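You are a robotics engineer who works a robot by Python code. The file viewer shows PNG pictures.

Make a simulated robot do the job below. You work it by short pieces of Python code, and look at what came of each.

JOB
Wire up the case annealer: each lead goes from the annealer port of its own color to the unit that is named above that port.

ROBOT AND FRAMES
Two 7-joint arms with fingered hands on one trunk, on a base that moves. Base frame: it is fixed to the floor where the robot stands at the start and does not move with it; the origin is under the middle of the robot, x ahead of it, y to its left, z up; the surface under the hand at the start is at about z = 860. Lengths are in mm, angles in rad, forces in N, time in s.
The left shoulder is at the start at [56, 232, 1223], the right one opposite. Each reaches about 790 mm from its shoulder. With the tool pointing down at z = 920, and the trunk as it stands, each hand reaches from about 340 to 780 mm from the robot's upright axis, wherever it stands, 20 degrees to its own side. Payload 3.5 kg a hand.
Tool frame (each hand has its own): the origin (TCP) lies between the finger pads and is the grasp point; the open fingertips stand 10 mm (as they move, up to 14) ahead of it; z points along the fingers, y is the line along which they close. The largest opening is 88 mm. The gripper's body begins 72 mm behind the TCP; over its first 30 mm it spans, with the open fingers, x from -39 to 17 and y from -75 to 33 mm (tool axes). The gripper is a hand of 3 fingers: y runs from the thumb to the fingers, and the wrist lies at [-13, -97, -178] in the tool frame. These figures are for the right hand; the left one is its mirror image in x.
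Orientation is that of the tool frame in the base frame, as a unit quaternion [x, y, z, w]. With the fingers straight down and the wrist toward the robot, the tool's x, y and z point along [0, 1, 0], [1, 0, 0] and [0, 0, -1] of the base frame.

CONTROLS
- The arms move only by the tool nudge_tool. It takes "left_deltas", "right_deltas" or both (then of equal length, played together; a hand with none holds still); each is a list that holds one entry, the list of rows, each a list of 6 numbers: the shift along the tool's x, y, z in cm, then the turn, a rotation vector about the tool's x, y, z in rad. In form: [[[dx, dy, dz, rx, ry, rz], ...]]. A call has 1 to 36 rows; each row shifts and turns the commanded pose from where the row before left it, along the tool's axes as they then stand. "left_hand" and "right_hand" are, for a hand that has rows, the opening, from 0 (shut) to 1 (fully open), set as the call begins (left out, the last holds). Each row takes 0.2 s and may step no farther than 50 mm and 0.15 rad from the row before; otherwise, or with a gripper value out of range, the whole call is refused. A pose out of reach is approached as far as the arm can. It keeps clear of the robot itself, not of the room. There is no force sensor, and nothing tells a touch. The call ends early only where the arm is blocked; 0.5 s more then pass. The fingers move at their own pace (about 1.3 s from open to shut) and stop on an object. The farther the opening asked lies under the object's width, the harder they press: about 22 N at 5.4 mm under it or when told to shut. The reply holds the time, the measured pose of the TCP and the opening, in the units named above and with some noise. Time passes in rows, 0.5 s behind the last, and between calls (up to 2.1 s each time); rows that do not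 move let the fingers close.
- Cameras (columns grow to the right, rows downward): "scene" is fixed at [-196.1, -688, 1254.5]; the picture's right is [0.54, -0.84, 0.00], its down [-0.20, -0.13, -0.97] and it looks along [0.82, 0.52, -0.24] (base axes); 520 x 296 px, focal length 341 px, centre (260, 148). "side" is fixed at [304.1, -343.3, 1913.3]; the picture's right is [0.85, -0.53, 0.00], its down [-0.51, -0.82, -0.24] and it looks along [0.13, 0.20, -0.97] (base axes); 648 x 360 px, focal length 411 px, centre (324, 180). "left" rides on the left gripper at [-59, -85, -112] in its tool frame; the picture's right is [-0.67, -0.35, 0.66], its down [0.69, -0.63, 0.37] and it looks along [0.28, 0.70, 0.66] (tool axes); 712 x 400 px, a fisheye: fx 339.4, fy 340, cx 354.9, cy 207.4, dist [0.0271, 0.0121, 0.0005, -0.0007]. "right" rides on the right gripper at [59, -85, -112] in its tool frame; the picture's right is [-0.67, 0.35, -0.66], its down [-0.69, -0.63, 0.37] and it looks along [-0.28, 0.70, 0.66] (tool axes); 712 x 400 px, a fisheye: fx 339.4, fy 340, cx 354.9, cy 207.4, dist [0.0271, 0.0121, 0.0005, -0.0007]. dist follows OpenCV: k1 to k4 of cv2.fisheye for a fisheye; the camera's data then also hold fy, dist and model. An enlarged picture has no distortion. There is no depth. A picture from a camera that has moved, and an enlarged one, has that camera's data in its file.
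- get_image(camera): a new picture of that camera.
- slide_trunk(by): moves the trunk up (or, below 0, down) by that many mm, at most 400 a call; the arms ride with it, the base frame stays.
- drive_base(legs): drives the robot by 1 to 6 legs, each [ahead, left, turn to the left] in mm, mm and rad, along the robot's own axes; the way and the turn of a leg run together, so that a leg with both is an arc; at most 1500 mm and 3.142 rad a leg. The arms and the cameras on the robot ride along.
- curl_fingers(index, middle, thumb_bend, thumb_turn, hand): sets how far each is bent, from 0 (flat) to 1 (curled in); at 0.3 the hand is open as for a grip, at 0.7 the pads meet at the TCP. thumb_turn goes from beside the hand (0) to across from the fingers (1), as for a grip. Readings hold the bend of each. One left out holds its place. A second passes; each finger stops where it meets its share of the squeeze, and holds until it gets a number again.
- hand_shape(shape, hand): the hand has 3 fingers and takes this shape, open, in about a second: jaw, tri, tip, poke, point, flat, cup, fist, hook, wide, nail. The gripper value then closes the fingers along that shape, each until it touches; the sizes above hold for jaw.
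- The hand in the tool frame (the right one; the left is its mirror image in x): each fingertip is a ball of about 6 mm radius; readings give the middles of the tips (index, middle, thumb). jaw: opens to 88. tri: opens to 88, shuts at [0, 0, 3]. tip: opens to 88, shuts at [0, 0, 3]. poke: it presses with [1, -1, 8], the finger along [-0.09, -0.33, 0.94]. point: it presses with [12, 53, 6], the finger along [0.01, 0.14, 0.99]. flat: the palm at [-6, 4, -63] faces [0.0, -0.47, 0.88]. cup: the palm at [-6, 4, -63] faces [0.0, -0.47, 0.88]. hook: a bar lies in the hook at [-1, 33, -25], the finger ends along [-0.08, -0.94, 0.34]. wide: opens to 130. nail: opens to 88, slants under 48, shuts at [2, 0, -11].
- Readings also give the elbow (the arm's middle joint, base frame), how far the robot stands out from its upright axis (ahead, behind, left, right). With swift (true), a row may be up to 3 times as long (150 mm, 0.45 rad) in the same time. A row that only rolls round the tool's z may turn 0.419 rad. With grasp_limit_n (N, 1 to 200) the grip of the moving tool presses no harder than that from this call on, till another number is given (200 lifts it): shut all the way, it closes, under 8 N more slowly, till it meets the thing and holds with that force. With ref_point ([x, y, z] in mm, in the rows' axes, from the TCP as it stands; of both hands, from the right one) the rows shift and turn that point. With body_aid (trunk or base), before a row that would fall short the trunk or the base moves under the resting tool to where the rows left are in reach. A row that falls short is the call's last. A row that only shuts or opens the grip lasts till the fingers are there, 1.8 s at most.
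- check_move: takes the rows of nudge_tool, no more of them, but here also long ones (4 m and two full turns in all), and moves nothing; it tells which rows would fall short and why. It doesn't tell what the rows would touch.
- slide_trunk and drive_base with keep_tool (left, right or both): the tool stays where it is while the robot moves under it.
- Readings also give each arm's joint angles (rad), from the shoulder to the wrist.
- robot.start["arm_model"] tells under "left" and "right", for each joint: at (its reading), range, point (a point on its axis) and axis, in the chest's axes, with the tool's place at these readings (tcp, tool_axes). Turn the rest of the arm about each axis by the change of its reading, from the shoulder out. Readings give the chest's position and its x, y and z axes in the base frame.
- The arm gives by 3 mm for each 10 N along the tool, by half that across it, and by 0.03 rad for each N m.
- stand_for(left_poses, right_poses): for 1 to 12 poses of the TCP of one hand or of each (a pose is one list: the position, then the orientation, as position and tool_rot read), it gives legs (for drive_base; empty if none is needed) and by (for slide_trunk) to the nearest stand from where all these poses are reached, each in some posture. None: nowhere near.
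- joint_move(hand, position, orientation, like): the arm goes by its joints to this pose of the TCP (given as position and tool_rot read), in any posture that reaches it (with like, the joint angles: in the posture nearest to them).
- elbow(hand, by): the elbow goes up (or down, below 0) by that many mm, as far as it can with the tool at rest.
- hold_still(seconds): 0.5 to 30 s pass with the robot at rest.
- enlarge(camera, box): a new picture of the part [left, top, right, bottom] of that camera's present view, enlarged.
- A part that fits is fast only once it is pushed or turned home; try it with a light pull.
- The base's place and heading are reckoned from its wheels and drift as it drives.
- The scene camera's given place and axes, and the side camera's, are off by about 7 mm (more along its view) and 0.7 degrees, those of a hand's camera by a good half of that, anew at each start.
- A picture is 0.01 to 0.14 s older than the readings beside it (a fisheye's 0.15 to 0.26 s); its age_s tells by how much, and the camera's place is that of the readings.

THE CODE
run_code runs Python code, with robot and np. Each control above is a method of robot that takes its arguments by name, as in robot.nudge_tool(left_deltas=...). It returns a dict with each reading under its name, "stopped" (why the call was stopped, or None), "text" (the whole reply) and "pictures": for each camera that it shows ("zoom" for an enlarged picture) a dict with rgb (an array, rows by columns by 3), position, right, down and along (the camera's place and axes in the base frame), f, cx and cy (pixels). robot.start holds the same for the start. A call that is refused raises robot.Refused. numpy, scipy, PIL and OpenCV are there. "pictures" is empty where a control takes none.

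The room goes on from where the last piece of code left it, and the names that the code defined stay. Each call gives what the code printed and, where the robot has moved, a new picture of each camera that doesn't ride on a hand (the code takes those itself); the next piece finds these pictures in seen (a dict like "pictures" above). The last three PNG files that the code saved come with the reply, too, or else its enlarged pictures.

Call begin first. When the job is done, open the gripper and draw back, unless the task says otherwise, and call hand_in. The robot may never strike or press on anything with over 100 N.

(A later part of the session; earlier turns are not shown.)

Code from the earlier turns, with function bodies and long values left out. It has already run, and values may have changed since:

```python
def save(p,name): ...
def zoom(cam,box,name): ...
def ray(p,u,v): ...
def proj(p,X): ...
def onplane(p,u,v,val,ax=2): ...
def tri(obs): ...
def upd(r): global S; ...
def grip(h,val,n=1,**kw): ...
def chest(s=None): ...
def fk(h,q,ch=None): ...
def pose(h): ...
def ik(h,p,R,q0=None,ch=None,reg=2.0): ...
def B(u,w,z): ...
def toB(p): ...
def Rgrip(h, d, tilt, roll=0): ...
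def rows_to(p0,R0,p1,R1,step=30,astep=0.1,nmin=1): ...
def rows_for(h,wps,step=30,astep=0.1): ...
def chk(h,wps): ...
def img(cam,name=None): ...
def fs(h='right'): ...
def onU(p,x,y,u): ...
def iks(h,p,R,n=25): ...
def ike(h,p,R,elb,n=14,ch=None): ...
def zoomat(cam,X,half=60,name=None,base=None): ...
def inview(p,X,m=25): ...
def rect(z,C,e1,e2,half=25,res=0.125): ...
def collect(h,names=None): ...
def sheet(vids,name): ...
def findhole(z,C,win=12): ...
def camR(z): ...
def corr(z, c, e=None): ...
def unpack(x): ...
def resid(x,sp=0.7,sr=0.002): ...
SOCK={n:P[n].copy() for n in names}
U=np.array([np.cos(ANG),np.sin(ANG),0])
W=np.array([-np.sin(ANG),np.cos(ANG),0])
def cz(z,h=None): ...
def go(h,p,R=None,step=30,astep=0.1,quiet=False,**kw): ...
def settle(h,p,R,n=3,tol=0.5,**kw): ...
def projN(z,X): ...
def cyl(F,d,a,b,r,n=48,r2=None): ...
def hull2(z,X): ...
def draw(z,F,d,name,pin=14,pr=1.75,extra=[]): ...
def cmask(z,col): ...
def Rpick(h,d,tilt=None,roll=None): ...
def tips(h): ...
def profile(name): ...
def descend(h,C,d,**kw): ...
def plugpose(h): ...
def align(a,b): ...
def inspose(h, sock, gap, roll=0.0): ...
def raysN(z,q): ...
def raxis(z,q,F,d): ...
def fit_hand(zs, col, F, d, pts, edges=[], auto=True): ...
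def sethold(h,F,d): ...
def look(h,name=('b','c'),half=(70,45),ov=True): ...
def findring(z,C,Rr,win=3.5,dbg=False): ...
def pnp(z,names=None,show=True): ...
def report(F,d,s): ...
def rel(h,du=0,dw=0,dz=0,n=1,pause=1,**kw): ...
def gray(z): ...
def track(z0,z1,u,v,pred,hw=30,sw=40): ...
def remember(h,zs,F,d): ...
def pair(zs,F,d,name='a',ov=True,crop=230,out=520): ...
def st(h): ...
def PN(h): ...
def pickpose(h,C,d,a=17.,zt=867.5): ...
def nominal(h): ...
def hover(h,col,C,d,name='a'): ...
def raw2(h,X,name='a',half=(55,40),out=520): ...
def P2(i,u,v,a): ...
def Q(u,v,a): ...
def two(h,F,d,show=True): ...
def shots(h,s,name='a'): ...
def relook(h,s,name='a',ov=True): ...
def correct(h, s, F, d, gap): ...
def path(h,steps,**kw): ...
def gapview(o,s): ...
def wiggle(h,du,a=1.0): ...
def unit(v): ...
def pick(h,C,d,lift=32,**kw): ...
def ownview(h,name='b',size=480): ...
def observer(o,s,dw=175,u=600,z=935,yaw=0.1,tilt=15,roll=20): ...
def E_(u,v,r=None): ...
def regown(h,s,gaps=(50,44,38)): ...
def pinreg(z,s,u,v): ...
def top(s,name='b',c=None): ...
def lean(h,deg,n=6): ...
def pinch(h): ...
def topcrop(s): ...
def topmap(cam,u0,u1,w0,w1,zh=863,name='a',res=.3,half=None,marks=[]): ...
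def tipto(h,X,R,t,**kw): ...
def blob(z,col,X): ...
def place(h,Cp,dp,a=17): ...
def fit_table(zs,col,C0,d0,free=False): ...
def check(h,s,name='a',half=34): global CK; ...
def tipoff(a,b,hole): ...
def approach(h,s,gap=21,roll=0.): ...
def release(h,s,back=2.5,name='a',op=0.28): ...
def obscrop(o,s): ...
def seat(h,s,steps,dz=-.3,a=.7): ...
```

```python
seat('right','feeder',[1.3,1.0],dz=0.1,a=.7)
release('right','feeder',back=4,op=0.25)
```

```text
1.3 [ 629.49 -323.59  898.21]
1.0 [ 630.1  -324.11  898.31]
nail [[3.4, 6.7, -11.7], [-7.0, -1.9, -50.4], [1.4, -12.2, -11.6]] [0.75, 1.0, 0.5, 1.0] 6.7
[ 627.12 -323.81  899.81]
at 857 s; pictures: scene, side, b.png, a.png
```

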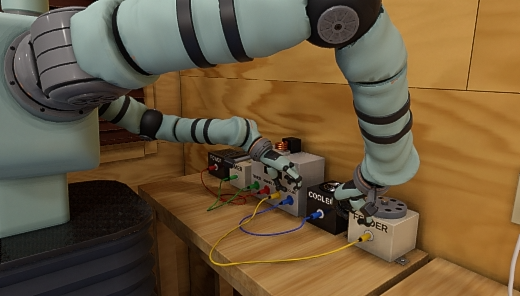

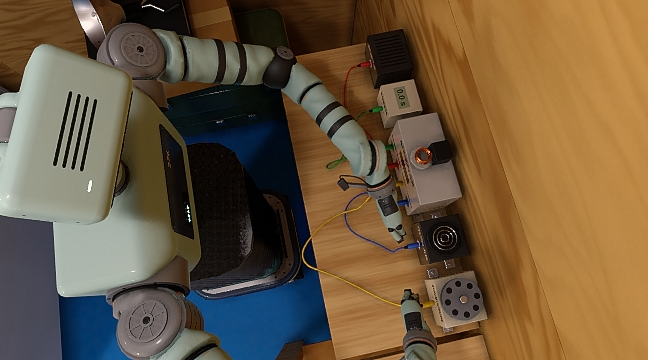

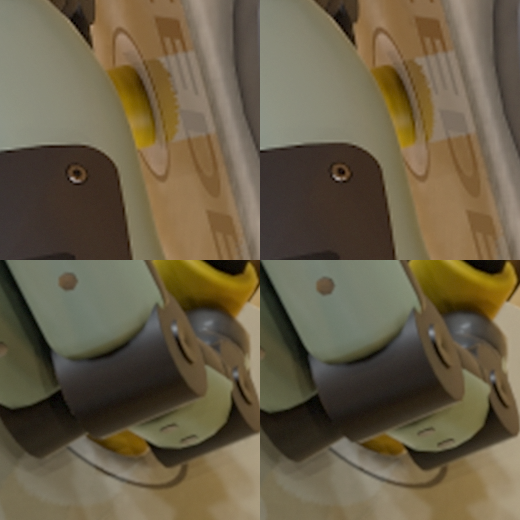

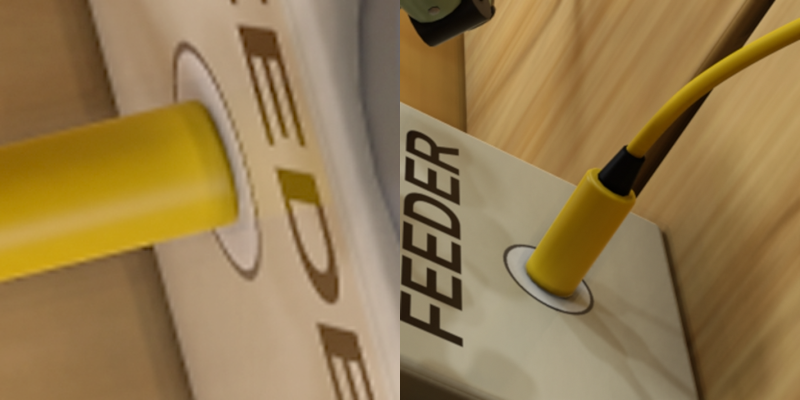

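```python
for h in ('left','right'):
    p=pose(h); print(h,p, toB(p[0]))
print(SOCK)
```

```text
left (array([ 510.5, -334.1,  953.2]), array([[ 0.96, -0.23,  0.17],
       [-0.16, -0.91, -0.38],
       [ 0.24,  0.34, -0.91]])) [ 593.98 -139.35  953.2 ]
right (array([ 447.7, -507.1,  945.8]), array([[-0.87,  0.31,  0.38],
       [ 0.29,  0.95, -0.13],
       [-0.4 ,  0.  , -0.91]])) [ 594.14 -323.4   945.8 ]
{'power': array([717.32,  78.4 , 900.  ]), 'timer': array([671.1 , -48.11, 899.98]), 'g': array([ 633.47, -151.28,  900.12]), 'r': array([ 616.33, -198.15,  900.14]), 'y': array([ 599.44, -245.08,  900.11]), 'b': array([ 582.53, -292.03,  900.06]), 'cooler': array([ 545.05, -395.41,  900.05]), 'feeder': array([ 497.  , -527.07,  900.05])}
at 857 s; pictures: none, as the robot has not moved
```

```python
r=go('left',B(550,-125,1005)); print(r['stopped'])
r=go('right',B(560,-324,1010)); print(r['stopped'])
r=go('left',B(500,0,1070)); print(r['stopped'])
r=go('left',B(490,200,1080),Rgrip('left',U+0.3*W,np.radians(15))); print(r['stopped'])
r=go('right',B(500,-320,1080)); print(r['stopped'])
```

```text
left at [ 547.98 -124.06 1006.6 ] err [-2.02  0.94  1.6 ] rot [-0.12 -0.1   0.23] w 24.9 elb [ 397.  290. 1094.] q [ 0.99  0.4  -0.98  1.71  1.17 -0.89  0.04]
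None
right at [ 560.9  -323.58 1009.7 ] err [ 0.9   0.42 -0.3 ] rot [0. 0. 0.] w 21.3 elb [ 281. -486. 1354.] q [ 1.81  1.49 -2.27  1.79 -0.38  0.6   0.81]
None
left at [ 495.81   -1.2  1070.9 ] err [-4.19 -1.2   0.9 ] rot [0. 0. 0.] w 24.9 elb [ 361.  410. 1135.] q [ 0.91  0.84 -0.84  2.19  1.38 -0.97  0.15]
None
left at [ 492.69  202.1  1075.4 ] err [ 2.69  2.1  -4.6 ] rot [-0.27 -0.03  0.03] w 24.9 elb [ 259.  516. 1247.] q [ 0.84  1.46 -0.73  2.29  1.79 -1.04 -0.03]
None
right at [ 501.55 -321.34 1080.3 ] err [ 1.55 -1.34  0.3 ] rot [0. 0. 0.] w 21.3 elb [ 193. -516. 1359.] q [ 2.04  1.8  -2.27  2.05 -0.86  0.75  1.2 ]
None
at 865 s; pictures: scene, side
```

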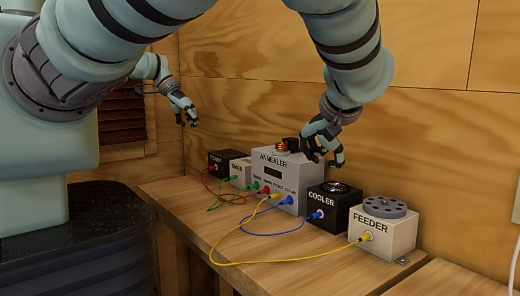

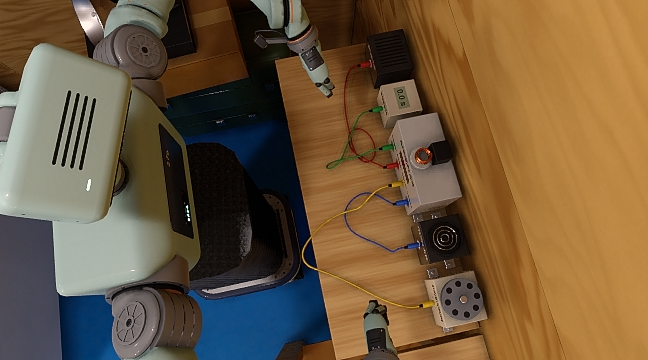

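```python
grip('left',1.0,6); grip('right',1.0,6)
upd(robot.hold_still(seconds=3))
from PIL import Image
keys=['power','timer','g','r','y','b','cooler','feeder']
cr=[topcrop(s) for s in keys]
im=np.vstack([np.hstack(cr[:4]),np.hstack(cr[4:])])
Image.fromarray(im).save('final_plugs.png')
z=robot.enlarge(camera='scene',box=[195,130,425,260])['pictures']['zoom']
Image.fromarray(np.asarray(z['rgb']).astype(np.uint8)).save('final_scene.png')
z=robot.enlarge(camera='scene',box=[235,150,325,215])['pictures']['zoom']
Image.fromarray(np.asarray(z['rgb']).astype(np.uint8)).save('final_ports.png')
```

```text
at 883 s; pictures: scene, side, final_plugs.png, final_scene.png, final_ports.png
```

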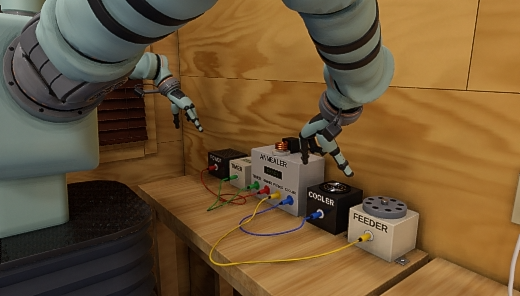

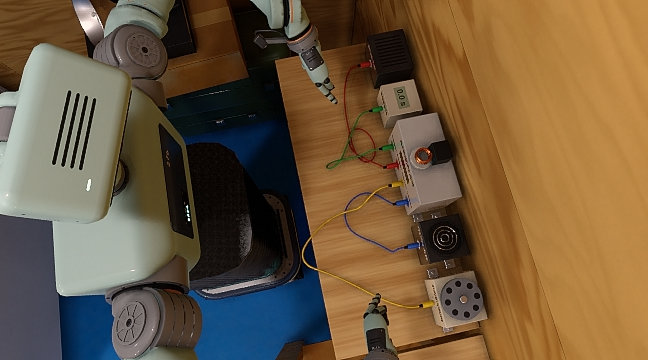

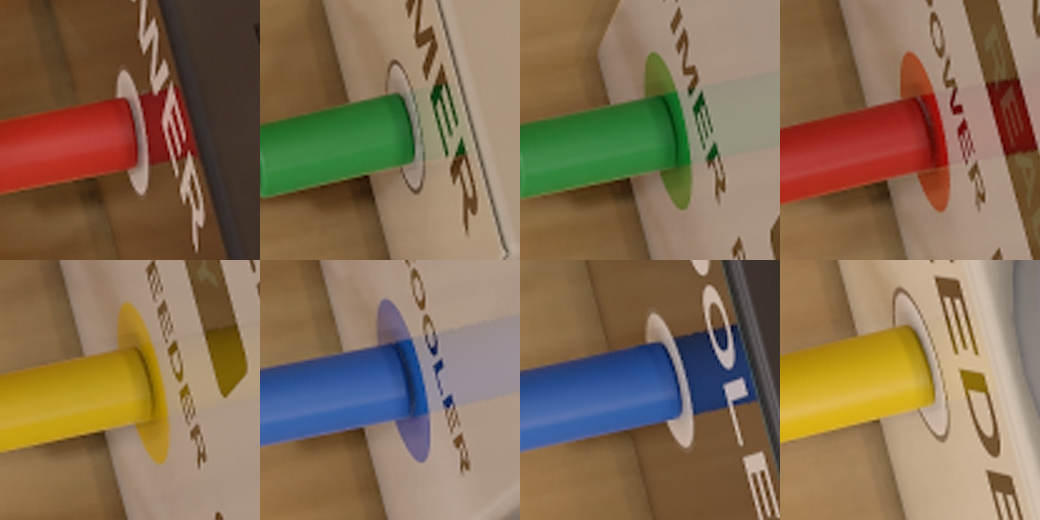

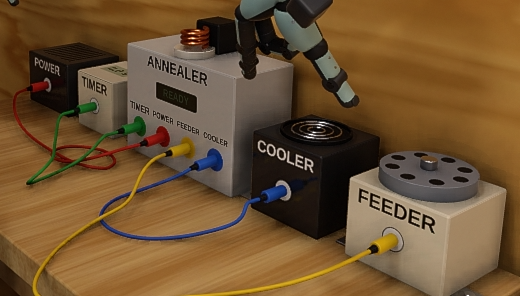

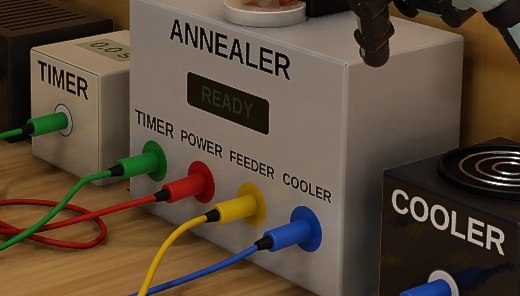

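Request:
hand_in()

```text
Handed in.
```

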